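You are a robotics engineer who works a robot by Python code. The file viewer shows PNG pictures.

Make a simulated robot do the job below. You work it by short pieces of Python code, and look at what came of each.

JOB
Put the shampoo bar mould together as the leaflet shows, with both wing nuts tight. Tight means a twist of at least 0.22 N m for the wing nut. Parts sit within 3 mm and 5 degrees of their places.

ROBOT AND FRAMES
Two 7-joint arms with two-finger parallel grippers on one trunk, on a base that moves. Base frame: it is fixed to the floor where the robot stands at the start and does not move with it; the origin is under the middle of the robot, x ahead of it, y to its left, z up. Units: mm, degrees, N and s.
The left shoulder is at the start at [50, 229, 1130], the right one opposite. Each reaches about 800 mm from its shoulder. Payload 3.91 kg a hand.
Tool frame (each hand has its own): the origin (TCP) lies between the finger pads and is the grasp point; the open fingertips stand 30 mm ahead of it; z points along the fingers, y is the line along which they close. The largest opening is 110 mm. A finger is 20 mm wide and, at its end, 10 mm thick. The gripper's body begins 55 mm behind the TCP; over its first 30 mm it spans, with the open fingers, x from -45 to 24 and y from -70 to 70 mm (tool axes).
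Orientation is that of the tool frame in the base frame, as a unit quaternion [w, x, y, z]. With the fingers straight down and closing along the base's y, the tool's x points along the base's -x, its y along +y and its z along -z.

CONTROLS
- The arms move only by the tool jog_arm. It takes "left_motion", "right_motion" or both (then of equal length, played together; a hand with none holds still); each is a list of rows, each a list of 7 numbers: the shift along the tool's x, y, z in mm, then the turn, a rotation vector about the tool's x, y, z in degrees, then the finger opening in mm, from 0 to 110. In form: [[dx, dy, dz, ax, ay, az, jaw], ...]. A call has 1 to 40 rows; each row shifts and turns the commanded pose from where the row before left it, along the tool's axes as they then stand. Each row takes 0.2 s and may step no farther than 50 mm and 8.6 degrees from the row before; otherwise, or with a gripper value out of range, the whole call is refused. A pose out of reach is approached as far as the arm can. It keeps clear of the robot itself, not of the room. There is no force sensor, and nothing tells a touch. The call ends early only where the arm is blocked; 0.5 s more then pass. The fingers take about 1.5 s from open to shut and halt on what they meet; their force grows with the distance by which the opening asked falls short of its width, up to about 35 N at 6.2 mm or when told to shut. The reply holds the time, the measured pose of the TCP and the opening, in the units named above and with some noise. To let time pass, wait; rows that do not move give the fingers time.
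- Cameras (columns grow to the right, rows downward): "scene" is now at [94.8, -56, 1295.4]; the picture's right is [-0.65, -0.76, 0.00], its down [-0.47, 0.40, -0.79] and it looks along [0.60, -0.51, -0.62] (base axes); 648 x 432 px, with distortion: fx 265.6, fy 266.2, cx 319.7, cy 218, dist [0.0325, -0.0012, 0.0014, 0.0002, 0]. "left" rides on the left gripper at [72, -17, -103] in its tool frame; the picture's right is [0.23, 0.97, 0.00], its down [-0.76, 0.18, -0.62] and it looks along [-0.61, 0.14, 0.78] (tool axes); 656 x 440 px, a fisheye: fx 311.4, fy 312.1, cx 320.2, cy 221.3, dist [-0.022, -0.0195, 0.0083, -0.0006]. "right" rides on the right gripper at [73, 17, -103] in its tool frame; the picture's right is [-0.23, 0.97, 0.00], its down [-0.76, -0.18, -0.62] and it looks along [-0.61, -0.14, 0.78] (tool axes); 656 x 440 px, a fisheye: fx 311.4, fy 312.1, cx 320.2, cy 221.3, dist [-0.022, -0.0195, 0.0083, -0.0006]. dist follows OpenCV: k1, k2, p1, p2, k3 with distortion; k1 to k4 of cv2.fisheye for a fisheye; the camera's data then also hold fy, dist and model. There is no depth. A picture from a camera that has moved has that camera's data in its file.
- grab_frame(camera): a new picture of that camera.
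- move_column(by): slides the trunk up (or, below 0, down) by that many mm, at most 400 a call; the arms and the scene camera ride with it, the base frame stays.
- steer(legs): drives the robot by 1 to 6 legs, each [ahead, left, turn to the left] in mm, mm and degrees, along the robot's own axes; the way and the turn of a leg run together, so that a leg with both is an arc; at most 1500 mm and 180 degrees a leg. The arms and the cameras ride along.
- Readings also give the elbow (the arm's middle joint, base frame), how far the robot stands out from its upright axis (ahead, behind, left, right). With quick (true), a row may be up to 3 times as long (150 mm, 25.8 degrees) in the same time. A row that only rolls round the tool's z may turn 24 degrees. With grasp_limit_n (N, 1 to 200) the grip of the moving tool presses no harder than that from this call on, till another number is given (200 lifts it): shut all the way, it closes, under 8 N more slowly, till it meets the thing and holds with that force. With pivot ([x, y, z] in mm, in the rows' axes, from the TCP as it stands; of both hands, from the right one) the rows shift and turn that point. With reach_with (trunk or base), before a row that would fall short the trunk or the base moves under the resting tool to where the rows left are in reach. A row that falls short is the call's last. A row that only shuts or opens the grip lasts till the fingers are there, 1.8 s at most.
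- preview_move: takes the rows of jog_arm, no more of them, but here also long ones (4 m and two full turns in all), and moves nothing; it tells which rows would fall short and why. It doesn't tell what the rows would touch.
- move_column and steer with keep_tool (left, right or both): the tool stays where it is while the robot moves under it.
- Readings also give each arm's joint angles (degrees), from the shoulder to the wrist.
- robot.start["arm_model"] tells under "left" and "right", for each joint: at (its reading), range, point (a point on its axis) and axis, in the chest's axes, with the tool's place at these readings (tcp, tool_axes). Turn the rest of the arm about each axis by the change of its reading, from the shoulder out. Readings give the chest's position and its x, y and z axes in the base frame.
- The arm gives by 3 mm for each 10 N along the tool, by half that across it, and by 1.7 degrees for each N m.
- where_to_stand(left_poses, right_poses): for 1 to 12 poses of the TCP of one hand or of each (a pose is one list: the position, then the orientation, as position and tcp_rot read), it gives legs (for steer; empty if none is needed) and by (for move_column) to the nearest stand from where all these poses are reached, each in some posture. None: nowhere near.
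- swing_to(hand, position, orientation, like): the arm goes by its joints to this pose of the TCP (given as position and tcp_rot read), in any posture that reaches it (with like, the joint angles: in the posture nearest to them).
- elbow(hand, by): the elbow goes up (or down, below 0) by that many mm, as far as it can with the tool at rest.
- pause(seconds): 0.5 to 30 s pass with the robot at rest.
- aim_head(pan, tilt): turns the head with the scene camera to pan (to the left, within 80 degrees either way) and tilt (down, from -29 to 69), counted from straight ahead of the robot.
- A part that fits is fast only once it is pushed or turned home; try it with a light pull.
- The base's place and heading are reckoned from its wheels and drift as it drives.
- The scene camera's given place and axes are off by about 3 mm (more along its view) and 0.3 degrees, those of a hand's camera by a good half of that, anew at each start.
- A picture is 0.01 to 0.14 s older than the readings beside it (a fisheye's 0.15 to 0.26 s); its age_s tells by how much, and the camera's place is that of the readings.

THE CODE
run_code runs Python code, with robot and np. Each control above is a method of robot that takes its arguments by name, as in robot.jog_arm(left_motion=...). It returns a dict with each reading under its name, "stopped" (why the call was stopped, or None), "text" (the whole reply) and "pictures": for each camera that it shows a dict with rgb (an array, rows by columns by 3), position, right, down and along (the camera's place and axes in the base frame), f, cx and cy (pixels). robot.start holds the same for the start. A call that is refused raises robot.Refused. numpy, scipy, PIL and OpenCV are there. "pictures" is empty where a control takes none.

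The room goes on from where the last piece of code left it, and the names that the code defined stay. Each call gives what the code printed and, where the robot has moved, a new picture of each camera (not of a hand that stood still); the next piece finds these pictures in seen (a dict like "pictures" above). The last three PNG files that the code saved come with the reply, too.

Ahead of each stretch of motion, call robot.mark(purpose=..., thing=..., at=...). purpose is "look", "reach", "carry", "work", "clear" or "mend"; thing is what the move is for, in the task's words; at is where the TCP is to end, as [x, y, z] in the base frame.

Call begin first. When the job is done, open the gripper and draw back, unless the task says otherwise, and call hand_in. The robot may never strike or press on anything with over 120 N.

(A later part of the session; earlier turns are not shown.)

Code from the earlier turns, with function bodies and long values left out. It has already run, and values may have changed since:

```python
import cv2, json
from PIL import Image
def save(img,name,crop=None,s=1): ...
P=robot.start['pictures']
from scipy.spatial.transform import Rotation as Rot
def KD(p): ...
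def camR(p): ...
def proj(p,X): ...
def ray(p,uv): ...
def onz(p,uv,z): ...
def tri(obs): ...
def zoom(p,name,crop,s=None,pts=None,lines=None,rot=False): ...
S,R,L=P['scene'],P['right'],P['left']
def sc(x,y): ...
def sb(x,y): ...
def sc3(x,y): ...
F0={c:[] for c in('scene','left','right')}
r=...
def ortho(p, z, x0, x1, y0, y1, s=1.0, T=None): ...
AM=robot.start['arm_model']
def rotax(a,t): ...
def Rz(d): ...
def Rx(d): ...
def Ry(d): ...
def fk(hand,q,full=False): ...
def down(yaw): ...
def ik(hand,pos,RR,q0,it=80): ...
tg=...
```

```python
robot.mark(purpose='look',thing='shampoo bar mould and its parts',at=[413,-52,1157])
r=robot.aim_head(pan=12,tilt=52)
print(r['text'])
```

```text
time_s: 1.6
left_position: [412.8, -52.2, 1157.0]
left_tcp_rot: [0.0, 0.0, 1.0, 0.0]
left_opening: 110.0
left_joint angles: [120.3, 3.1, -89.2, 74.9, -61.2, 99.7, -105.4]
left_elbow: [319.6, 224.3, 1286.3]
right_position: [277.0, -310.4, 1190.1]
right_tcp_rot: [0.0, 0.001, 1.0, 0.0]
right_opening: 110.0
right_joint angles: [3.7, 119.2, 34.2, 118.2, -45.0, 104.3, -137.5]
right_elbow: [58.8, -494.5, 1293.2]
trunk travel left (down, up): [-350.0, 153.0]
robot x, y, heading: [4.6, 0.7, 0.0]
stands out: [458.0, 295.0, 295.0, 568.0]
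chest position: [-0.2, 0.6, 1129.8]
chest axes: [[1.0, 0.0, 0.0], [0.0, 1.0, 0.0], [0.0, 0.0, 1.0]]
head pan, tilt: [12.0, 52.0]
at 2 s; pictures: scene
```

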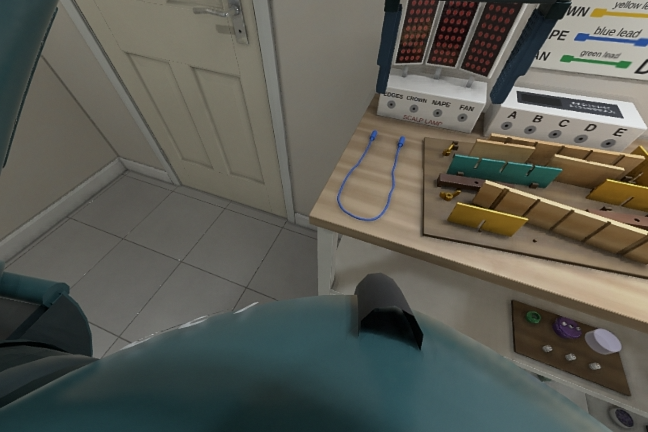

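```python
S1=seen['scene']
th=-38.; d=np.array([-25-4.6,-510-0.7,0]); a=Rz(-th/2)@d/np.sinc(np.radians(th/2)/np.pi)
print(a)
robot.mark(purpose='reach',thing='mould parts on the tray',at=[268,-803,1157])
r=robot.steer(legs=[[float(a[0]),float(a[1]),th]])
print(r['text'])
```

```text
[ 140.85 -501.66    0.  ]
time_s: 6.7
left_position: [253.3, -818.4, 1156.7]
left_tcp_rot: [-0.001, 0.33, 0.944, 0.0]
left_opening: 110.0
left_joint angles: [120.3, 3.1, -89.2, 74.9, -61.2, 99.7, -105.4]
left_elbow: [355.0, -540.6, 1288.5]
right_position: [-11.6, -935.7, 1189.8]
right_tcp_rot: [0.0, 0.33, 0.944, 0.001]
right_opening: 110.0
right_joint angles: [3.7, 119.2, 34.2, 118.2, -45.0, 104.3, -137.5]
right_elbow: [-300.6, -943.6, 1291.5]
trunk travel left (down, up): [-350.0, 153.0]
robot x, y, heading: [-38.3, -516.9, -38.5]
stands out: [458.0, 295.0, 295.0, 568.0]
chest position: [-35.4, -517.9, 1130.6]
chest axes: [[0.7826, -0.6225, -0.0001], [0.6225, 0.7826, -0.0002], [0.0002, 0.0001, 1.0]]
head pan, tilt: [12.0, 52.0]
at 7 s; pictures: scene, right, left
```

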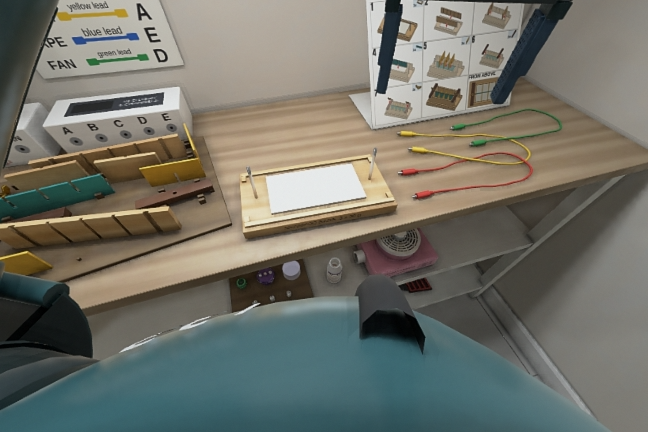

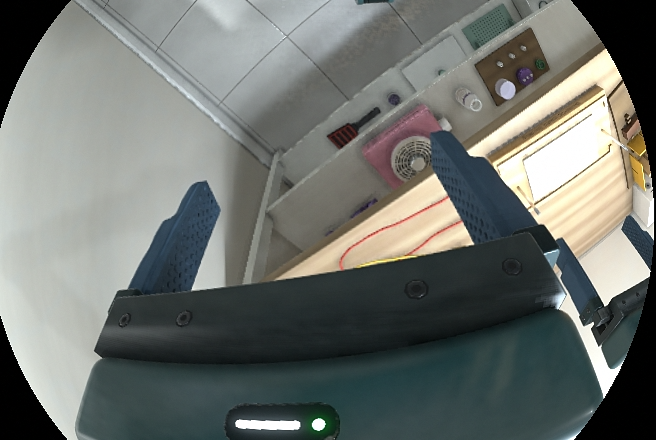

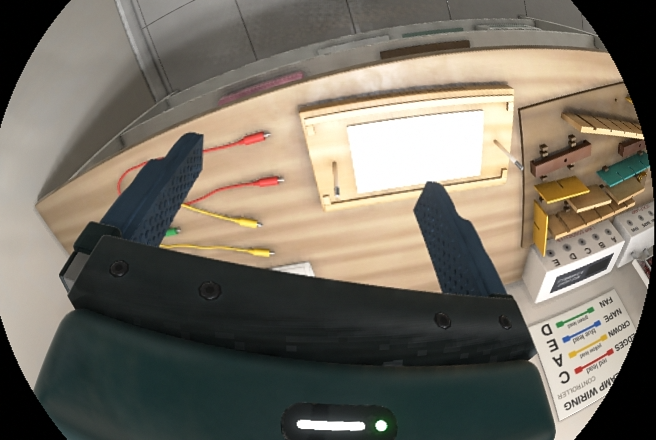

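```python
def grab(c,n=4):
    ps=[robot.grab_frame(camera=c)['pictures'][c] for i in range(n)]
    p=dict(ps[-1]); p['f32']=np.mean([q['rgb'] for q in ps],0).astype(np.float32); p['rgb']=np.clip(p['f32']+.5,0,255).astype(np.uint8)
    return p
last=r
V={}
V['s2']=grab('scene',4); V['l2']=grab('left',6); V['r2']=grab('right',4)
zoom(V['s2'],'a.png',(355,0,535,135),7)
zoom(V['s2'],'b.png',(230,135,410,250),7)
zoom(V['l2'],'c.png',(290,75,540,225),5)
```

```text
a.png origin 355 0 scale 7
b.png origin 230 135 scale 7
c.png origin 290 75 scale 5
at 7 s; pictures: a.png, b.png, c.png
```

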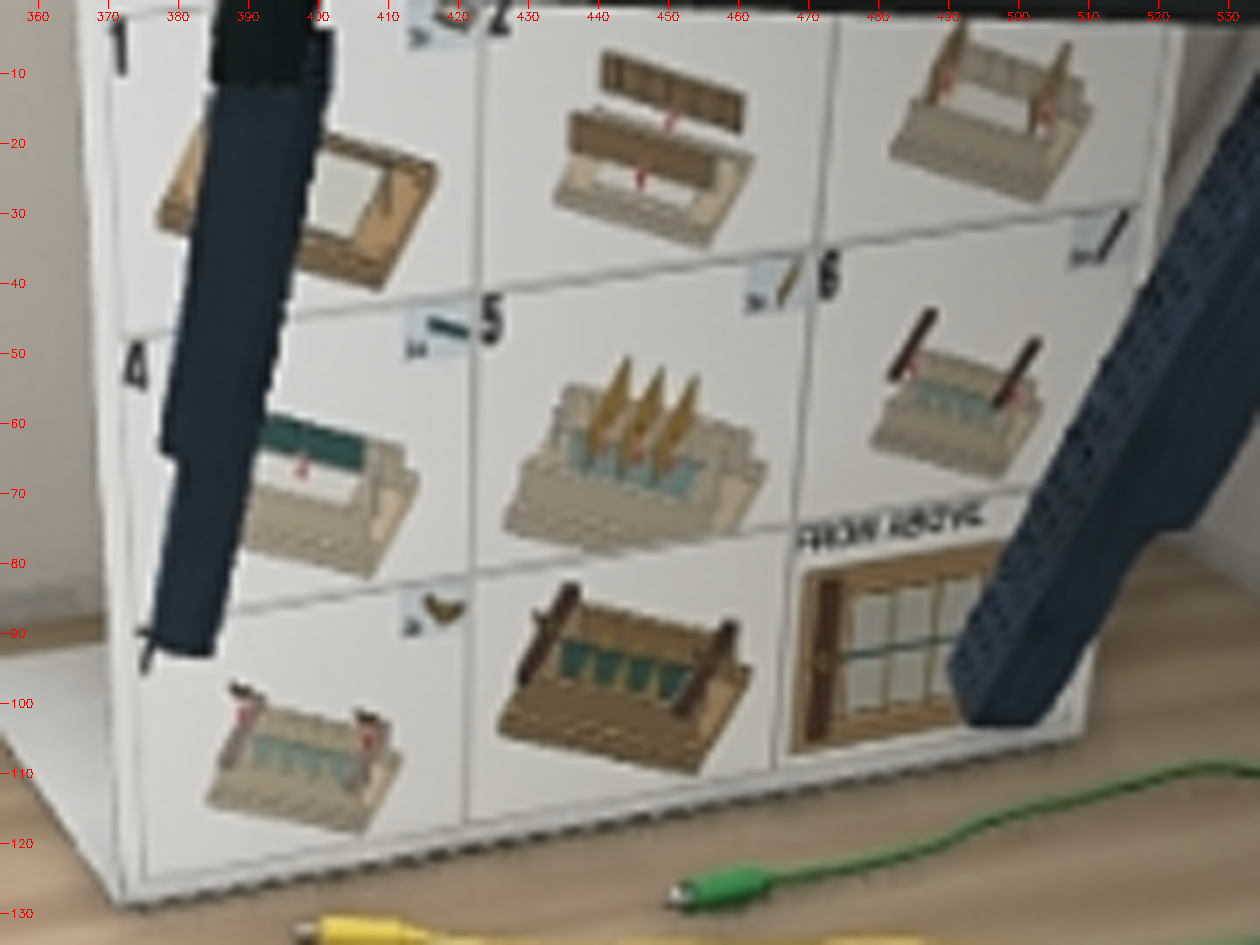

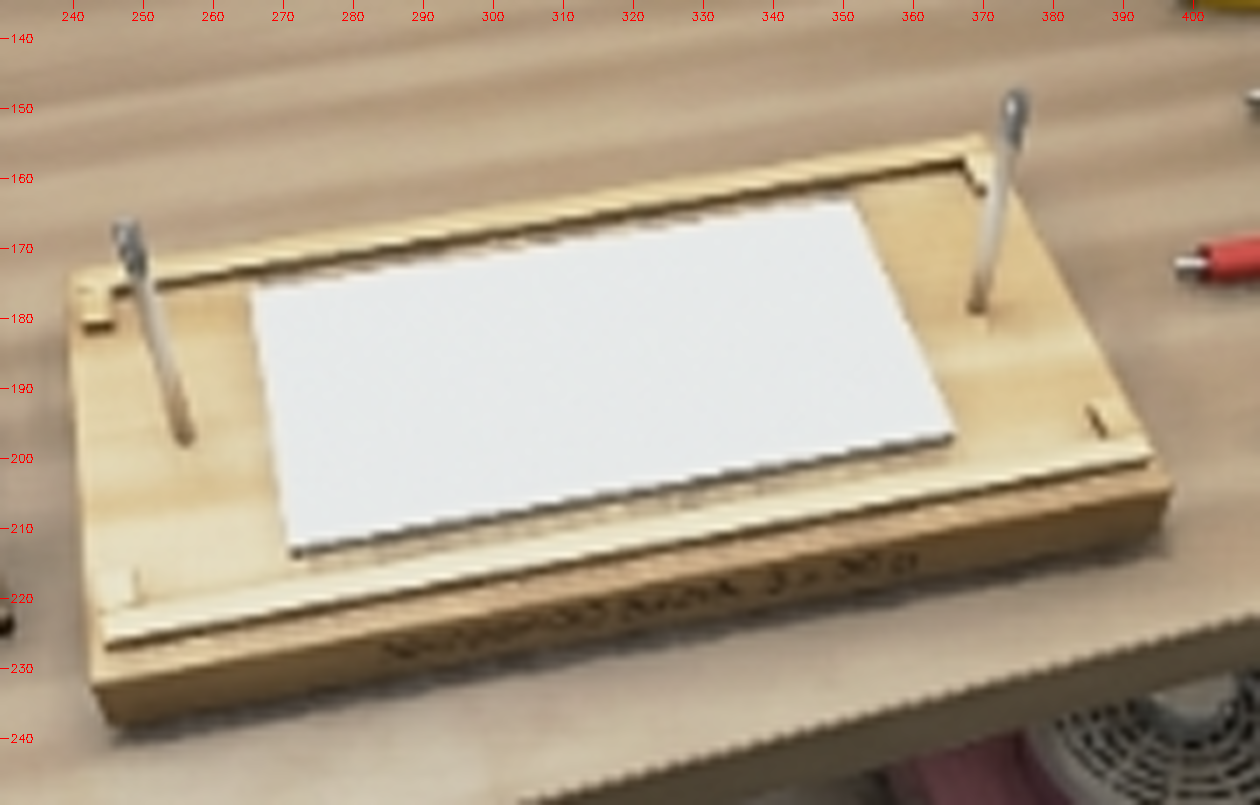

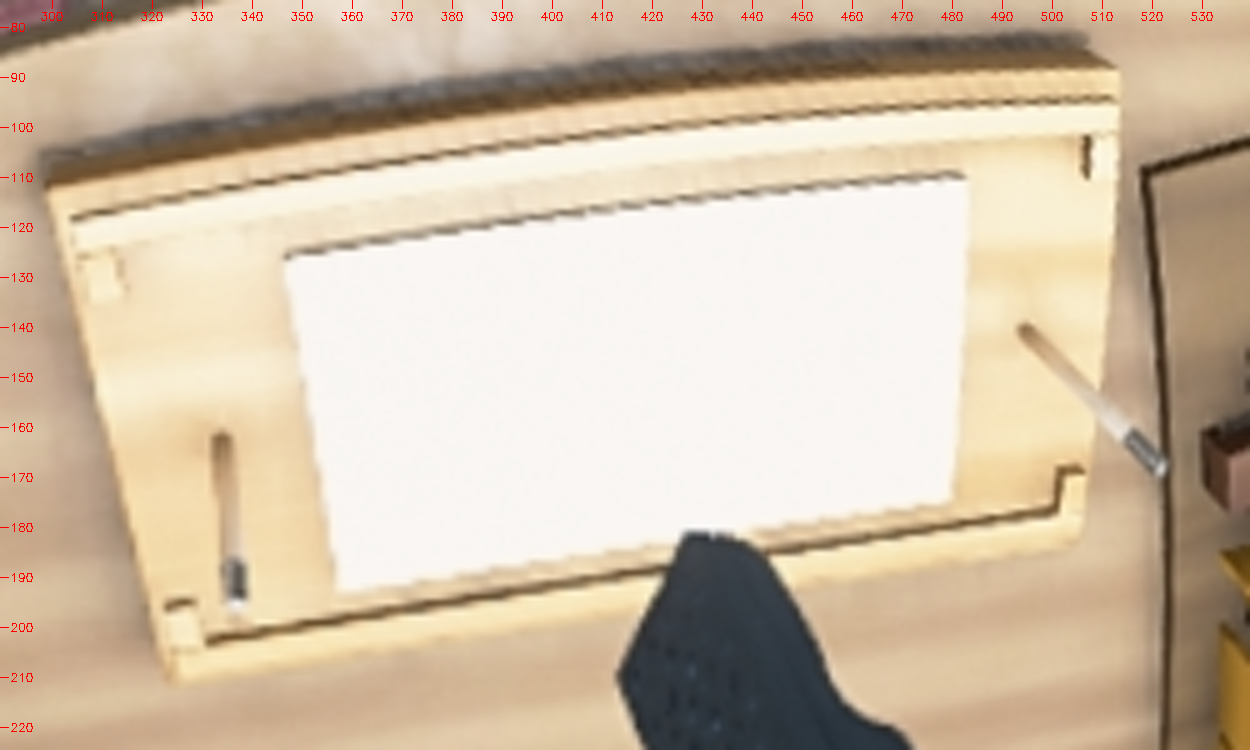

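```python
def zp(o,s): return lambda x,y:(o[0]+(x+.5)/s-.5,o[1]+(y+.5)/s-.5)
a=zp((230,135),7); b=zp((290,75),5)
s2,l2,r2=V['s2'],V['l2'],V['r2']
pts={'lFL':(a(250,289),b(952,498)),'lFR':(a(850,199),b(338,592)),'lNR':(a(955,432),b(286,261)),'lNL':(a(290,548),b(967,180)),
'sLt':(a(125,226),b(1162,470)),'sRt':(a(1016,97),b(237,606)),'sLb':(a(185,440),b(1024,330)),'sRb':(a(977,308),b(222,438)),
'bNL':(a(92,682),b(1118,70)),'bNR':(a(1172,487),b(47,188)),'bFR':(a(980,133),b(172,686)),'bFL':(a(70,272),b(1082,545)),
'railNL':(a(105,640),b(1115,103)),'railNR':(a(1150,455),b(73,222))}
X={}
for k,(u,v) in pts.items():
    X[k],e=tri([(s2,u),(l2,v)]); print(k,X[k],e)
for i,j in [('lFL','lFR'),('lNL','lNR'),('lFL','lNL'),('lFR','lNR'),('sLt','sRt'),('sLb','sRb'),('bNL','bNR'),('bFL','bFR'),('bNL','bFL'),('railNL','railNR')]:
    d=X[i]-X[j]; print(i,j,np.linalg.norm(d).round(1),np.degrees(np.arctan2(d[1],d[0])).round(2))
def q2R(q): return Rot.from_quat([q[1],q[2],q[3],q[0]]).as_matrix()
for rr,p in ((robot.start,P['left']),(last,l2)):
    Rt=q2R(rr['left_tcp_rot']); print(Rt.T@(p['position']-rr['left_position']), np.round(Rt.T@camR(p),4).tolist())
for rr,p in ((robot.start,P['right']),(last,r2)):
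    Rt=q2R(rr['right_tcp_rot']); print(Rt.T@(p['position']-rr['right_position']), np.round(Rt.T@camR(p),4).tolist())
print(last['left_tcp_rot'],last['left_position'])
zoom(s2,'a.png',(0,110,240,300),5)
zoom(l2,'b.png',(510,70,656,270),5)
zoom(S1,'c.png',(410,115,648,290),5)
```

```text
lFL [ 478.39 -653.88  886.44] [0.17, 0.23]
lFR [ 437.29 -841.62  880.62] [0.61, 0.93]
lNR [ 334.06 -814.87  884.3 ] [0.72, 1.11]
lNL [ 378.29 -629.84  886.07] [0.1, 0.14]
sLt [ 435.09 -617.31  960.42] [0.47, 0.6]
sRt [ 382.63 -854.01  953.5 ] [0.59, 0.95]
sLb [ 434.39 -617.66  879.97] [0.12, 0.16]
sRb [ 377.5 -851.8  879.3] [0.88, 1.36]
bNL [ 363.22 -569.76  880.7 ] [0.24, 0.31]
bNR [ 292.03 -861.62  879.33] [1.21, 1.79]
bFR [ 452.04 -901.92  874.64] [0.72, 1.09]
bFL [ 517.81 -607.55  881.32] [0.52, 0.65]
railNL [ 369.61 -576.53  887.09] [0.22, 0.28]
railNR [ 301.36 -858.98  884.96] [1.01, 1.51]
lFL lFR 192.3 77.65
lNL lNR 190.3 76.55
lFL lNL 102.9 -13.51
lFR lNR 106.7 -14.53
sLt sRt 242.5 77.5
sLb sRb 241.0 76.34
bNL bNR 300.4 76.29
bFL bFR 301.7 77.4
bNL bFL 159.1 166.26
railNL railNR 290.6 76.41
[  72.4  -17.4 -104.3] [[0.2265, -0.7616, -0.6071], [0.974, 0.1768, 0.1415], [-0.0005, -0.6234, 0.7819]]
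[  73.65  -15.23 -103.55] [[0.2275, -0.7603, -0.6084], [0.9738, 0.1764, 0.1436], [-0.0018, -0.6252, 0.7805]]
[  70.93   16.96 -101.9 ] [[-0.2275, -0.7619, -0.6065], [0.9738, -0.1787, -0.1408], [-0.0011, -0.6226, 0.7825]]
[  73.27   17.95 -102.02] [[-0.227, -0.7608, -0.608], [0.9739, -0.1768, -0.1424], [0.0008, -0.6245, 0.781]]
[-0.001, 0.33, 0.944, 0.0] [253.3, -818.4, 1156.7]
a.png origin 0 110 scale 5
b.png origin 510 70 scale 5
c.png origin 410 115 scale 5
at 7 s; pictures: a.png, b.png, c.png
```

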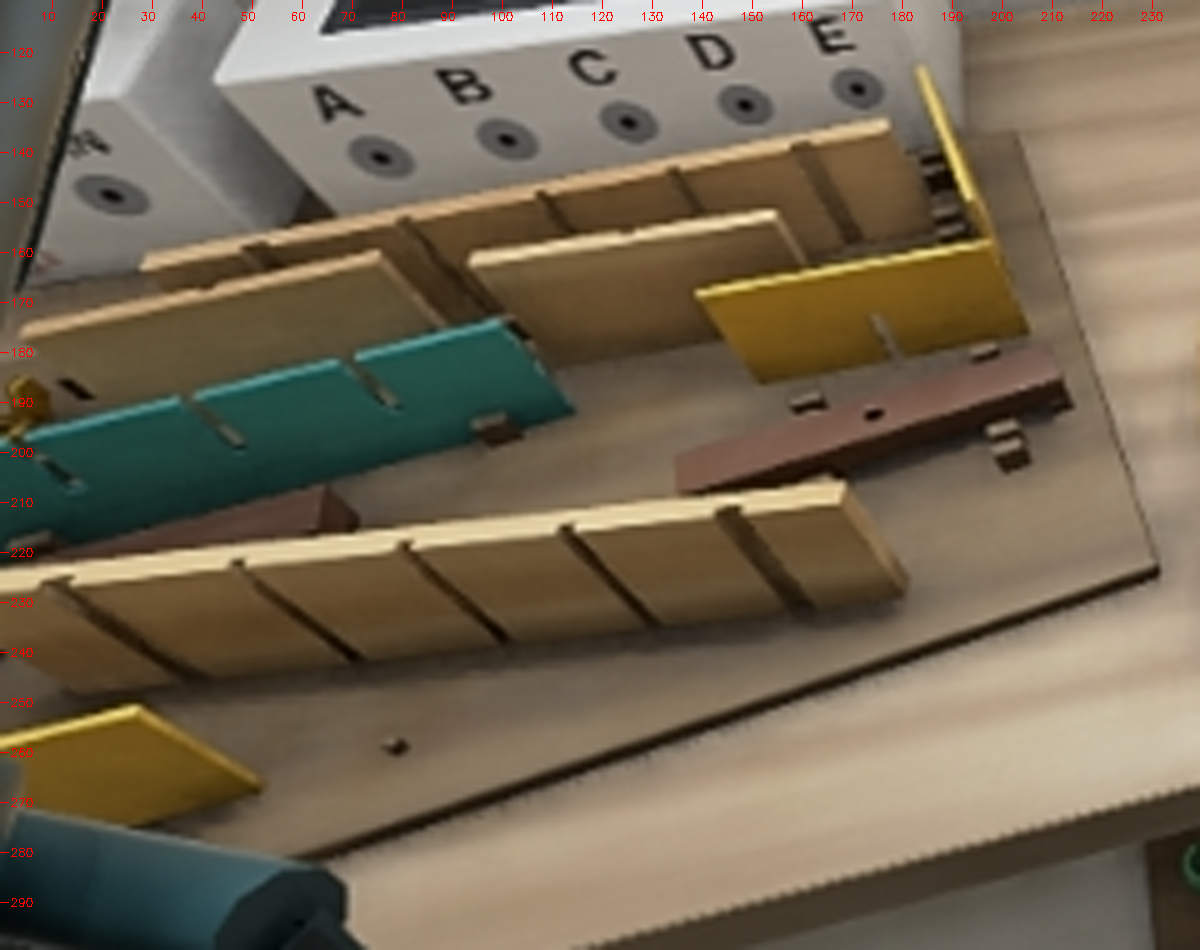

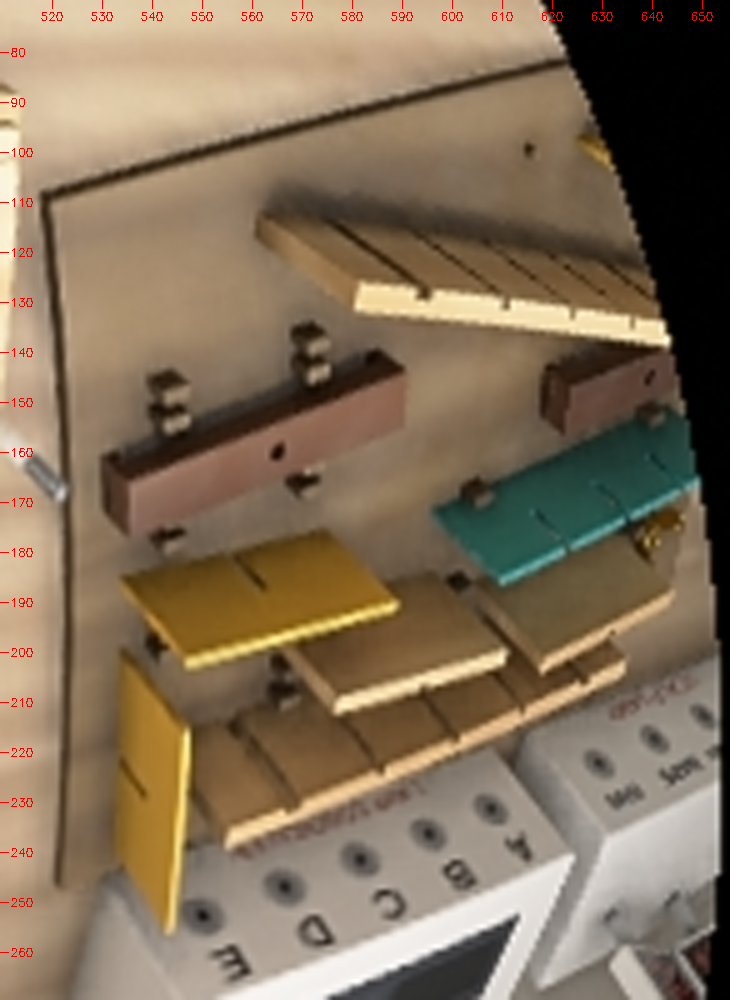

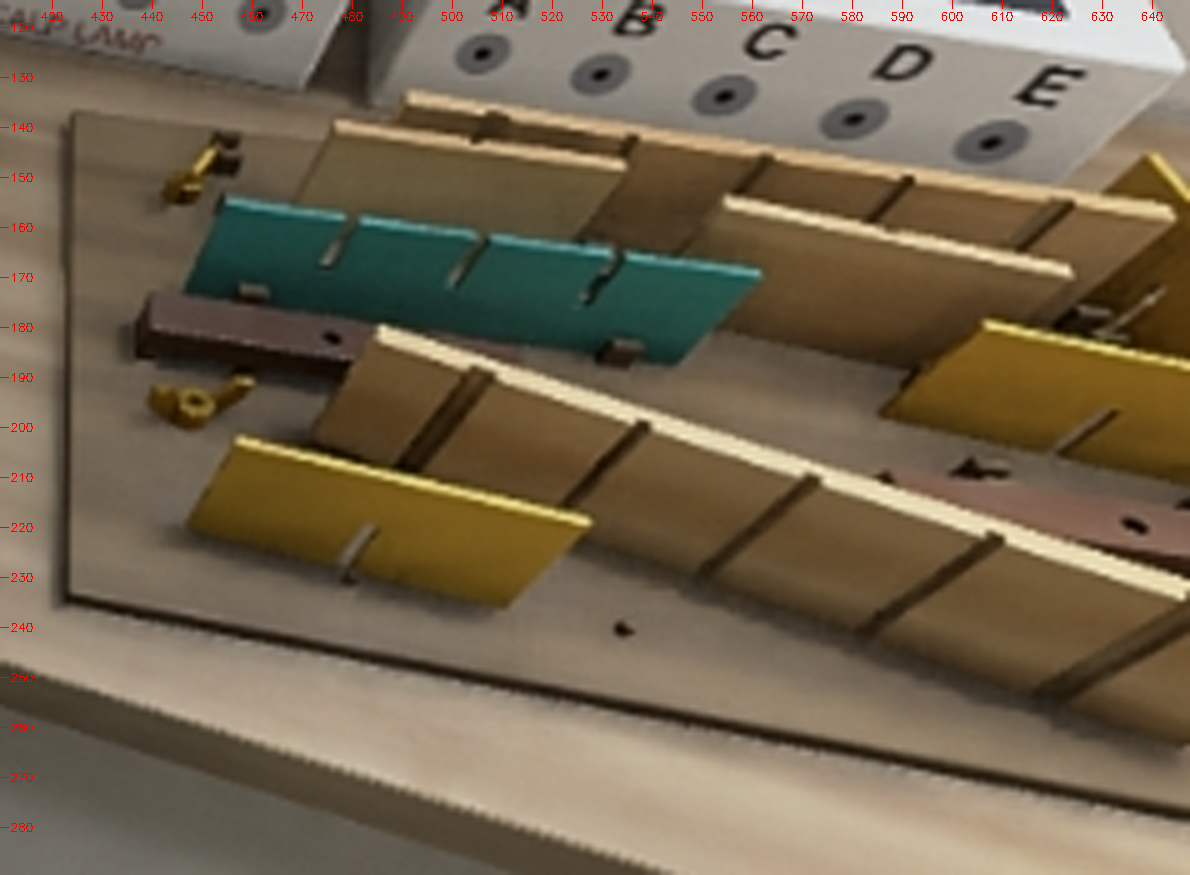

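```python
def T_of(p):
    T=np.eye(4); T[:3,:3]=camR(p); T[:3,3]=p['position']; return T
inv=np.linalg.inv
for n,(p0,p1) in {'s':(S1,s2),'l':(P['left'],l2),'r':(P['right'],r2)}.items():
    D=T_of(p1)@inv(T_of(p0)); print(n,D[:3,3],np.degrees(Rot.from_matrix(D[:3,:3]).as_rotvec()).round(3).tolist(), (D@np.array([300,-100,1200,1]))[:3])
print(S1['position'],s2['position'],l2['position'],r2['position'])
print(np.round(l2['right'],5).tolist())
```

```text
s [ -36.47 -518.81    0.02] [-0.007, 0.012, -38.483] [ 136.41 -783.71 1199.99]
l [ -35.85 -517.02   -0.81] [0.066, -0.022, -38.48] [ 135.9  -783.1  1199.06]
r [ -36.33 -519.83   -0.5 ] [-0.052, -0.057, -38.398] [ 135.91 -783.14 1199.91]
[ 102.8   15.6 1275.8] [  54.  -570.5 1275.8] [ 186.4 -784.5 1260.4] [ -57.8 -876.2 1291.9]
[0.4288, 0.9034, 0.0016]
at 7 s; pictures: none, as the robot has not moved
```

```python
src=r'''
import numpy as np, cv2
from scipy.spatial.transform import Rotation as Rot
from scipy.optimize import least_squares
from scipy.ndimage import map_coordinates
inv=np.linalg.inv
def mkT(R=None,t=(0,0,0)):
    T=np.eye(4); T[:3,3]=t
    if R is not None: T[:3,:3]=R
    return T
def dT(v): return mkT(Rot.from_rotvec(np.radians(v[3:6])).as_matrix(),v[:3])
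def Tv(T): return np.r_[T[:3,3],np.degrees(Rot.from_matrix(T[:3,:3]).as_rotvec())]
def ap(T,X): return np.asarray(X,float)@T[:3,:3].T+T[:3,3]
def pc(p,c):
    D=p['dist']
    if p['model']=='fisheye':
        r=np.hypot(c[:,0],c[:,1])+1e-12; th=np.arctan2(r,c[:,2]); t2=th*th
        td=th*(1+t2*(D[0]+t2*(D[1]+t2*(D[2]+t2*D[3])))); x=c[:,0]/r*td; y=c[:,1]/r*td
    else:
        z=np.maximum(c[:,2],1e-3); a=c[:,0]/z; b=c[:,1]/z; r2=np.minimum(a*a+b*b,9); k=1+D[0]*r2+D[1]*r2**2
        x=a*k+2*D[2]*a*b+D[3]*(r2+2*a*a); y=b*k+D[2]*(r2+2*b*b)+2*D[3]*a*b
    return np.c_[p['f']*x+p['cx'],p['fy']*y+p['cy']]
def B(x0,x1,y0,y1,z0,z1): return [[min(x0,x1),min(y0,y1),min(z0,z1)],[max(x0,x1),max(y0,y1),max(z0,z1)]]
def comb(L,cuts):
    e=[-L/2]
    for c,w in cuts: e+=[c-w/2,c+w/2]
    e.append(L/2); return [(e[i],e[i+1]) for i in range(0,len(e),2)]
def shape(kind,d):
    cyl=[];circ=[]
    if kind=='long':   # grooves on the -y side
        L,H,T=d['wL'],d['wH'],d['wT']; g=d['gD']; p=d['pitch']
        bx=[B(-L/2,L/2,-T/2+g,T/2,0,H)]+[B(a,b,-T/2,-T/2+g,0,H) for a,b in comb(L,[(-d['gE'],d['gW']),(-p,d['gw']),(0,d['gw']),(p,d['gw']),(d['gE'],d['gW'])])]
    elif kind=='end':
        L,H,T=d['eL'],d['eH'],d['eT']; g=d['egD']
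        bx=[B(-L/2,L/2,-T/2+g,T/2,0,H)]+[B(a,b,-T/2,-T/2+g,0,H) for a,b in comb(L,[(0,d['egw'])])]
    elif kind=='teal':
        L,H,T=d['tL'],d['tH'],d['tT']; p=d['pitch']; s=d['tS']
        bx=[B(-L/2,L/2,-T/2,T/2,0,s)]+[B(a,b,-T/2,T/2,s,H) for a,b in comb(L,[(-p,d['tw']),(0,d['tw']),(p,d['tw'])])]
    elif kind=='yel':
        L,H,T=d['yL'],d['yH'],d['yT']; s=d['yS']
        bx=[B(-L/2,L/2,-T/2,T/2,s,H)]+[B(a,b,-T/2,T/2,0,s) for a,b in comb(L,[(0,d['yw'])])]
    elif kind=='bar':  # origin under the middle of the beam
        L,H,W=d['bL'],d['bH'],d['bW']
        bx=[B(-L/2,L/2,-W/2,W/2,0,H)]+[B(s*L/2,s*(L/2-d['fL']),-W/2,W/2,-d['fH'],0) for s in(-1,1)]
        circ=[(0,0,H,d['bR'])]
    elif kind=='base':
        bx=[B(-d['BL']/2,d['BL']/2,-d['BW']/2,d['BW']/2,-d['BH'],0),B(-d['lL']/2,d['lL']/2,-d['lW']/2,d['lW']/2,0,d['lH'])]
        for s in(-1,1):
            bx.append(B(-d['rX'],d['rX'],s*d['rI'],s*d['rO'],0,d['rH']))
            for t in(-1,1): bx.append(B(t*d['sI'],t*d['rX'],s*d['sY'],s*d['rI'],0,d['rH']))
            cyl.append((s*d['stX'],0,3,d['stH']-18,d['stR'])); cyl.append((s*d['stX'],0,d['stH']-14,d['stH']-3,d['stR2']))
    elif kind=='tray':
        bx=[B(-d['TL']/2,d['TL']/2,-d['TW']/2,d['TW']/2,-d['TH'],0)]
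    return np.array(bx,float),cyl,circ
_E=[]
for ax in range(3):
    o=[i for i in range(3) if i!=ax]
    for i in(0,1):
        for j in(0,1):
            a=[0,0,0];a[o[0]]=i;a[o[1]]=j;b=list(a);b[ax]=1;_E.append((a,b))
_E=np.array(_E,float)
def segs(kind,d,cam):
    bx,cyl,circ=shape(kind,d)
    S=(bx[:,None,None,0,:]+_E[None]*(bx[:,1]-bx[:,0])[:,None,None,:]).reshape(-1,2,3); nb=len(S); ex=[]
    for x,y,z0,z1,r in cyl:
        v=np.array([cam[0]-x,cam[1]-y]); D=np.linalg.norm(v); v=v/D; n=np.array([-v[1],v[0]]); c=min(r/D,.9)
        for s in(-1,1):
            q=np.array([x,y])+r*(s*np.sqrt(1-c*c)*n+c*v); ex.append([[q[0],q[1],z0],[q[0],q[1],z1]])
    for x,y,z,r in circ:
        t=np.linspace(0,2*np.pi,17); q=np.c_[x+r*np.cos(t),y+r*np.sin(t),np.full(17,z)]
        ex+=[[q[i],q[i+1]] for i in range(16)]
    if ex: S=np.concatenate([S,np.array(ex)])
    return S,nb
def inside(bx,X): return ((X[:,None]>bx[None,:,0]-1e-9)&(X[:,None]<bx[None,:,1]+1e-9)).all(2).any(1)
def hits(bx,c,X,eps=.05,grow=0.):
    d=X-c; n=np.linalg.norm(d,axis=1); d=d/n[:,None]; d[np.abs(d)<1e-9]=1e-9
    t0=(bx[None,:,0]-grow-c)/d[:,None]; t1=(bx[None,:,1]+grow-c)/d[:,None]
    a=np.minimum(t0,t1).max(2); b=np.maximum(t0,t1).min(2)
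    return ((a<b-1e-4)&(b>0)&(a<n[:,None]-eps)).any(1)
def occ_boxes(kind,d):
    bx,cyl,circ=shape(kind,d)
    return bx,np.array([B(x-r,x+r,y-r,y+r,z0-3,z1+4) for x,y,z0,z1,r in cyl]).reshape(-1,2,3)
def finger_boxes(g):
    o=[B(-45,24.5,-72,72,-85,-54.5)]
    for s in(-1,1): o+=[B(-10.5,10.5,s*g/2,s*(g/2+11),-5,30.5),B(-11,11,s*g/2,s*(g/2+18),-56,-5)]
    return np.array(o,float)
def samples(p,Tc,kind,T,d,others=(),step=3.,grow=.6):
    """visible edge samples of one body; others: (boxes,T) occluders"""
    Ti=inv(T); cam=ap(Ti,Tc[:3,3]); S,nb=segs(kind,d,cam); bx,cb=occ_boxes(kind,d); C=inv(Tc)@T
    si=[];tt=[]
    a=pc(p,ap(C,S[:,0]));b=pc(p,ap(C,S[:,1]));m=pc(p,ap(C,S.mean(1)))
    ln=np.minimum(np.linalg.norm(a-m,axis=1)+np.linalg.norm(b-m,axis=1),1500)
    for i in range(len(S)):
        if i<nb:
            if ln[i]<4: continue
            n=max(1,int((ln[i]-3)/step)); e=1.5/ln[i]; t=e+(1-2*e)*(np.arange(n)+.5)/n
        else: n=max(1,int(ln[i]/step)); t=(np.arange(n)+.5)/n
        si+=[i]*n; tt+=list(t)
    si=np.array(si);tt=np.array(tt); X=S[si,0]+tt[:,None]*(S[si,1]-S[si,0]); u=S[si,1]-S[si,0]; u/=np.linalg.norm(u,axis=1)[:,None]+1e-12
    ax=np.abs(u).argmax(1); e1=np.eye(3)[(ax+1)%3]*.05; e2=np.eye(3)[(ax+2)%3]*.05
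    cnt=sum(inside(bx,X+s*e1+t*e2).astype(int) for s in(-1,1) for t in(-1,1))
    ok=(si>=nb)|(cnt==1)|(cnt==3)
    ok&=~hits(bx,cam,X)
    if len(cb): ok&=(si>=nb)|~hits(cb,cam,X,grow=1.)
    W=ap(T,X)
    for ob,To in others:
        if len(ob)==0: continue
        Oi=inv(To); k=np.where(ok)[0]; ok[k]&=~hits(ob,ap(Oi,Tc[:3,3]),ap(Oi,W[k]),eps=2.5,grow=grow)
    c=ap(C,X); uv=pc(p,c); h,w=p['rgb'].shape[:2]
    ok&=(uv[:,0]>4)&(uv[:,0]<w-5)&(uv[:,1]>3)&(uv[:,1]<h-4)&(c[:,2]>0)
    if p['model']=='fisheye': ok&=np.hypot(uv[:,0]-p['cx'],uv[:,1]-p['cy'])<325
    if 'mask' in p: ok&=~p['mask'][np.clip(uv[:,1].round().astype(int),0,h-1),np.clip(uv[:,0].round().astype(int),0,w-1)]
    tg=pc(p,ap(C,X+u*.1))-uv; tg/=np.linalg.norm(tg,axis=1)[:,None]+1e-12
    return dict(si=si[ok],t=tt[ok],uv=uv[ok],tg=tg[ok],cam=cam,X=X[ok],cnt=cnt[ok])
def search(p,s,rng,thr=3.,sep=2.6):
    img=p.get('f32'); 
    if img is None: img=p['f32']=p['rgb'].astype(np.float32)
    uv,tg=s['uv'],s['tg']; n=np.c_[-tg[:,1],tg[:,0]]; N=len(uv)
    if N==0: s.update(n=n,q=uv,w=np.zeros(0)); return s
    o=np.arange(-rng-1.5,rng+1.51,.25); pr=0
    for k in(-1,0,1):
        G=(uv[:,None]+o[None,:,None]*n[:,None]+k*tg[:,None]).astype(np.float32)
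        pr=pr+cv2.remap(img,G[...,0],G[...,1],cv2.INTER_CUBIC,borderMode=cv2.BORDER_REPLICATE)/3
    g=np.linalg.norm(pr[:,6:]-pr[:,:-6],axis=2)/1.5/1.73; oo=o[3:-3]
    pk=np.zeros_like(g,bool); pk[:,1:-1]=(g[:,1:-1]>=g[:,:-2])&(g[:,1:-1]>g[:,2:])&(g[:,1:-1]>thr)
    sc=np.where(pk,np.minimum(g,25)**.7*np.exp(-.5*(oo/(rng*.6))**2)[None],0); j=sc.argmax(1); r=np.arange(N); j=np.clip(j,2,g.shape[1]-3)
    a,b,c=g[r,j-2],g[r,j],g[r,j+2]; off=oo[j]+np.clip(.5*(a-c)/(a-2*b+c-1e-9),-1,1)*.5
    w=np.where(sc.max(1)>0,np.clip(b/15,0,1),0)
    # neighbouring parallel model edges blur into one another
    D=uv[None]-uv[:,None]; dn=np.abs((D*n[:,None]).sum(2)); dt=np.abs((D*tg[:,None]).sum(2))
    near=((dn<sep)&(dn>.05)&(dt<2.2)&(s['si'][None]!=s['si'][:,None])&(np.abs(tg@tg.T)>.9)&(np.linalg.norm(s['X'][None]-s['X'][:,None],axis=2)>1.7)).any(1)
    w=w*np.where(near,.3,1)
    s.update(n=n,q=uv+off[:,None]*n,w=w,off=off,g=b); return s
def resid(p,Tc,kind,T,d,s):
    S,nb=segs(kind,d,s['cam']); X=S[s['si'],0]+s['t'][:,None]*(S[s['si'],1]-S[s['si'],0])
    return ((pc(p,ap(inv(Tc)@T,X))-s['q'])*s['n']).sum(1)
'''
open('fit.py','w').write(src); exec(src)
DIM=dict(wL=270,wH=58,wT=12,gD=4,pitch=48.5,gE=99,gW=9.5,gw=5.5,eL=110,eH=58,eT=8,egD=3,egw=5.5,tL=194,tH=50,tT=4,tS=25,tw=5.5,yL=110,yH=50,yT=4,yS=25,yw=5.5,
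 bL=144,bH=14,bW=22,fL=6,fH=4,bR=3.8,BL=300,BW=160,BH=20,lL=190,lW=104,lH=4,rX=145,rI=65,rO=73,rH=4,sI=136,sY=52,stX=120,stH=82,stR=3,stR2=3.3,TL=435,TW=310,TH=4)
a=zp((0,110),5); b=zp((510,70),5); c=zp((410,115),5)
for n,(u,v) in {'wA R top':(a(843,486),b(357,296)),'wA R bot':(a(908,588),b(260,213)),'wB R':(a(886,124),b(228,838)),'wB L':(a(143,262),b(624,660)),'e2 R':(a(775,213),b(334,705)),'e2 L':(a(470,259),b(505,654)),
 'e1 R':(a(379,255),b(541,665)),'e1 L':(a(20,331),b(673,591)),'teal R':(a(501,320),b(500,582)),'teal R bot':(a(576,411),b(432,512)),'y2 R':(a(990,241),b(187,664)),'y2 L':(a(696,293),b(398,604)),'y2 L bot':(a(760,384),b(326,530)),
 'y3 far':(a(921,68),b(170,931)),'y3 near':(a(979,207),b(187,728)),'bar2 hole':(a(874,413),b(278,451)),'tray NR':(a(1158,567),b(45,197)),'tray FR':(a(1015,131),b(58,886)),'bar2 R near':(a(1063,380),b(128,486)),'bar2 L far':(a(676,459),b(404,425))}.items():
    print(n,*tri([(s2,u),(l2,v)]))
```

```text
wA R top [ 435.5  -471.83  926.52] [0.06, 0.06]
wA R bot [ 430.28 -471.52  873.83] [0.13, 0.14]
wB R [ 656.27 -515.62  920.4 ] [0.5, 0.47]
wB L [ 676.98 -249.9   923.31] [0.26, 0.16]
e2 R [ 609.58 -465.77  921.25] [0.28, 0.26]
e2 L [ 628.66 -357.58  922.63] [0.53, 0.41]
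e1 R [ 648.06 -325.98  921.95] [0.77, 0.55]
e1 L [ 647.79 -218.31  925.05] [0.58, 0.34]
teal R [ 592.49 -364.91  917.58] [0.69, 0.55]
teal R bot [ 593.21 -362.94  867.19] [0.54, 0.46]
y2 R [ 562.08 -540.27  915.12] [0.36, 0.39]
y2 L [ 577.74 -431.38  917.07] [0.59, 0.53]
y2 L bot [ 578.28 -430.96  866.19] [0.54, 0.51]
y3 far [ 707.35 -536.1   913.61] [0.66, 0.63]
y3 near [ 590.17 -539.94  914.96] [1.34, 1.41]
bar2 hole [ 514.85 -476.25  886.14] [0.18, 0.19]
tray NR [ 406.7  -556.12  863.69] [0.4, 0.5]
tray FR [ 721.35 -564.78  860.17] [0.03, 0.03]
bar2 R near [ 505.18 -546.62  883.3 ] [0.76, 0.88]
bar2 L far [ 527.95 -403.68  883.32] [0.9, 0.83]
at 7 s; pictures: none, as the robot has not moved
```

```python
src2=r'''
class World:
    def __init__(s):
        s.x={}; s.m={}; s.sg={}; s.views={}; s.bodies={}
    def par(s,k,v,sg):
        s.x[k]=np.atleast_1d(np.array(v,float)); s.m[k]=s.x[k].copy(); s.sg[k]=np.ones_like(s.x[k])*sg
    def dims(s): return {k[2:]:v[0] for k,v in s.x.items() if k[:2]=='d:'}
    def add_view(s,n,p,cam,bodies,pre=False,g=None,sg=(.5,.5,.5,.06,.06,.06),occ=(),tools=()):
        s.views[n]=dict(p=p,cam=cam,pre=pre,g=g,bodies=list(bodies),T=T_of(p),occ=list(occ),tools=list(tools)); s.par('v:'+n,np.zeros(6),np.array(sg))
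    def add_body(s,n,kind,T,sg,zref=None,held=False):
        s.bodies[n]=dict(kind=kind,T=T.copy(),zref=zref,held=held); s.par('b:'+n,np.zeros(6),np.array(sg,float))
    def Tc(s,n):
        v=s.views[n]; T=v['T']@dT(s.x['v:'+n])@dT(s.x['c:'+v['cam']])
        if v['pre']:
            o=s.x['odo']; T=mkT(Rz(o[2]),[o[0],o[1],0])@T
        return T
    def Tb(s,n,view=None):
        b=s.bodies[n]; T=b['T']@dT(s.x['b:'+n])
        if b['zref']: T[2,3]+=s.x[b['zref']][0]
        if b['held'] and view is not None: T=s.Tt(view)@T
        return T
    def Tt(s,n): return s.Tc(n)@inv(s.mount(s.views[n]['cam']))
    def mount(s,c): return MOUNT[c]@dT(s.x['c:'+c])
    def others(s,n,b):
        v=s.views[n]; d=s.dims(); o=[]
        for k in v['bodies']+v['occ']:
            if k!=b: o.append((np.concatenate(occ_boxes(s.bodies[k]['kind'],d)),s.Tb(k,n)))
        if v['g'] is not None: o.append((finger_boxes(v['g']),s.Tt(n)))
        for g,T in v['tools']: o.append((finger_boxes(g),T))
        return o
    def measure(s,views,rng,only=None,**kw):
        d=s.dims(); M=[]
        for n in views:
            v=s.views[n]
            for b in v['bodies']:
                if only and b not in only: continue
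                sm=search(v['p'],samples(v['p'],s.Tc(n),s.bodies[b]['kind'],s.Tb(b,n),d,s.others(n,b),step=v.get('step',3.)),rng,**kw)
                k=sm['w']>0
                if k.sum()>2: M.append((n,b,{a:(x[k] if a!='cam' else x) for a,x in sm.items()}))
        return M
    def deps(s,n,b):
        v=s.views[n]; bb=s.bodies[b]
        return {'v:'+n,'c:'+v['cam'],'b:'+b,'odo' if v['pre'] else '',bb['zref']}|{'d:'+k for k in KD_[bb['kind']]}
    def solve(s,views,free,rngs=(4,3,2,1.5),only=None,sig=.9,verbose=True,**kw):
        free=[k for k in free if k in s.x]; idx={}; N=0
        for k in free: idx[k]=N; N+=len(s.x[k])
        for rng in rngs:
            M=s.measure(views,rng,only,**kw)
            for it in range(2):
                H=np.zeros((N,N)); g=np.zeros(N); st=[]
                for k in free:
                    i=idx[k]+np.arange(len(s.x[k])); H[i,i]+=1/s.sg[k]**2; g[i]+=(s.x[k]-s.m[k])/s.sg[k]**2
                for n,b,sm in M:
                    f=lambda: resid(s.views[n]['p'],s.Tc(n),s.bodies[b]['kind'],s.Tb(b,n),s.dims(),sm)
                    r=f(); c=max(.3,rng*.25); w=sm['w']/(1+(r/c)**2)**1.5/sig**2; J=[]; ii=[]
                    for k in s.deps(n,b)&set(free):
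                        for j in range(len(s.x[k])):
                            s.x[k][j]+=1e-3; J.append((f()-r)/1e-3); s.x[k][j]-=1e-3; ii.append(idx[k]+j)
                    st.append((n,b,len(r),np.median(np.abs(r))))
                    if not J: continue
                    J=np.array(J); H[np.ix_(ii,ii)]+=(J*w)@J.T; g[ii]+=J@(w*r)
                dx=-np.linalg.solve(H,g)
                for k in free: s.x[k]+=dx[idx[k]:idx[k]+len(s.x[k])]
        sd=np.sqrt(np.diag(np.linalg.inv(H))); s.sd={k:sd[idx[k]:idx[k]+len(s.x[k])] for k in free}; s.M=M
        if verbose: print('fit',' '.join('%s/%s:%d,%.2f'%t for t in st))
        return st
    def draw(s,n,name,crop=None,sc=None,only=None,dots=True):
        v=s.views[n]; d=s.dims(); U=[]
        for b in v['bodies']:
            if only and b not in only: continue
            U.append(samples(v['p'],s.Tc(n),s.bodies[b]['kind'],s.Tb(b,n),d,s.others(n,b),step=2.)['uv'])
        U=np.concatenate(U); img=v['p']['rgb']
        if crop is None: crop=(U[:,0].min()-10,U[:,1].min()-10,U[:,0].max()+10,U[:,1].max()+10)
        x0,y0,x1,y1=[int(a) for a in crop]; x0=max(x0,0);y0=max(y0,0);x1=min(x1,img.shape[1]);y1=min(y1,img.shape[0])
        if sc is None: sc=max(1,int(min(1400/(x1-x0),1000/(y1-y0))))
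        im=cv2.resize(np.ascontiguousarray(img[y0:y1,x0:x1]),None,fx=sc,fy=sc,interpolation=cv2.INTER_CUBIC)
        for u,w in U: cv2.circle(im,(int(((u-x0+.5)*sc-.5)*16),int(((w-y0+.5)*sc-.5)*16)),14,(255,0,255),-1,cv2.LINE_AA,4)
        Image.fromarray(im).save(name); print(name,n,'origin',x0,y0,'scale',sc)
    def cam(s,n):
        p=dict(s.views[n]['p']); T=s.Tc(n); p.update(position=T[:3,3],right=T[:3,0],down=T[:3,1],along=T[:3,2]); return p
class _Rec(dict):
    def __getitem__(s,k): s.used.add(k); return dict.__getitem__(s,k)
def kd(kind):
    r=_Rec(DIM); r.used=set(); shape(kind,r); return r.used
def ypr(T): return np.r_[T[:3,3],Rot.from_matrix(T[:3,:3]).as_euler('xyz',degrees=True)]
'''
open('fit2.py','w').write(src2); exec(src2)
KD_={k:kd(k) for k in('long','end','teal','yel','bar','base','tray')}
def orth(M): U,_,Vt=np.linalg.svd(np.array(M)); return U@Vt
MOUNT={'left':mkT(orth([[0.227,-0.761,-0.6077],[0.9739,0.1766,0.1425],[-0.001,-0.6243,0.7812]]),[72.7,-16.6,-103.6]),
       'right':mkT(orth([[-0.227,-0.7613,-0.6072],[0.9739,-0.1777,-0.1416],[0,-0.6235,0.7818]]),[72.3,17.3,-102.2]),'scene':np.eye(4)}
def toolT(r,h): return mkT(q2R(r[h+'_tcp_rot']),r[h+'_position'])
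W=World()
DIM.update(wL=270,wH=56,eH=56,yL=112,tL=196,TW=315,TL=438,bH=14)
for k,v in DIM.items(): W.par('d:'+k,v,3. if v>30 else 1.5)
W.par('c:scene',np.zeros(6),np.array([2,2,3,.25,.25,.25])); W.par('c:left',np.zeros(6),np.array([1.2,1.2,1.8,.15,.15,.15])); W.par('c:right',np.zeros(6),np.array([1.2,1.2,1.8,.15,.15,.15]))
W.par('odo',[0,0,0],np.array([10,10,1])); W.par('zt',866.,5)
def ends(n,kind,Lp,Rp,z=0):
    Lp=np.array(Lp,float);Rp=np.array(Rp,float); c=(Lp+Rp)/2; yaw=np.degrees(np.arctan2(*(Rp-Lp)[::-1]))
    W.add_body(n,kind,mkT(Rz(yaw),[c[0],c[1],z]),(5,5,.02,.02,.02,3),zref='zt')
ends('wA','long',(520,-216),(435.5,-472)); ends('wB','long',(679,-249),(657,-517))
ends('e1','end',(648,-326),(649,-217)); ends('e2','end',(610,-466),(629,-357))
ends('teal','teal',(596,-168),(592.5,-364)); ends('y1','yel',(461,-162),(446,-272)); ends('y2','yel',(577.5,-431),(561,-540)); ends('y3','yel',(705,-535),(592,-539))
ends('b1','bar',(548,-146),(545,-290),4); ends('b2','bar',(516,-404),(514,-548),4)
W.add_body('tray','tray',mkT(Rz(-91.6),[570,-341,0]),(5,5,.02,.02,.02,3),zref='zt')
W.add_body('base','base',mkT(Rz(-103.5),[406,-735,880]),(5,5,5,.02,.02,3))
ALL=list(W.bodies)
tl0=[(110,toolT(robot.start,h)) for h in('left','right')]; tl1=[(110,toolT(last,h)) for h in('left','right')]
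def avg(ps):
    p=dict(ps[-1]); p['f32']=np.mean([q['rgb'] for q in ps],0).astype(np.float32); p['rgb']=np.clip(p['f32']+.5,0,255).astype(np.uint8); return p
W.add_view('s0',avg(F0['scene']),'scene',ALL,pre=True); W.add_view('l0',avg(F0['left']),'left',ALL,pre=True,g=110); W.add_view('r0',avg(F0['right']),'right',ALL,pre=True,g=110)
W.add_view('s1',S1,'scene',ALL,pre=True); W.add_view('s2',s2,'scene',ALL); W.add_view('l2',l2,'left',ALL,g=110)
m=np.zeros(s2['rgb'].shape[:2],bool); m[270:,:75]=True; s2['mask']=m
W.draw('s2','a.png',(0,110,410,290),3); W.draw('r0','b.png',(40,120,480,300),3); W.draw('l2','c.png',(290,70,656,270),3)
```

```text
a.png s2 origin 0 110 scale 3
b.png r0 origin 40 120 scale 3
c.png l2 origin 290 70 scale 3
at 7 s; pictures: a.png, b.png, c.png
```

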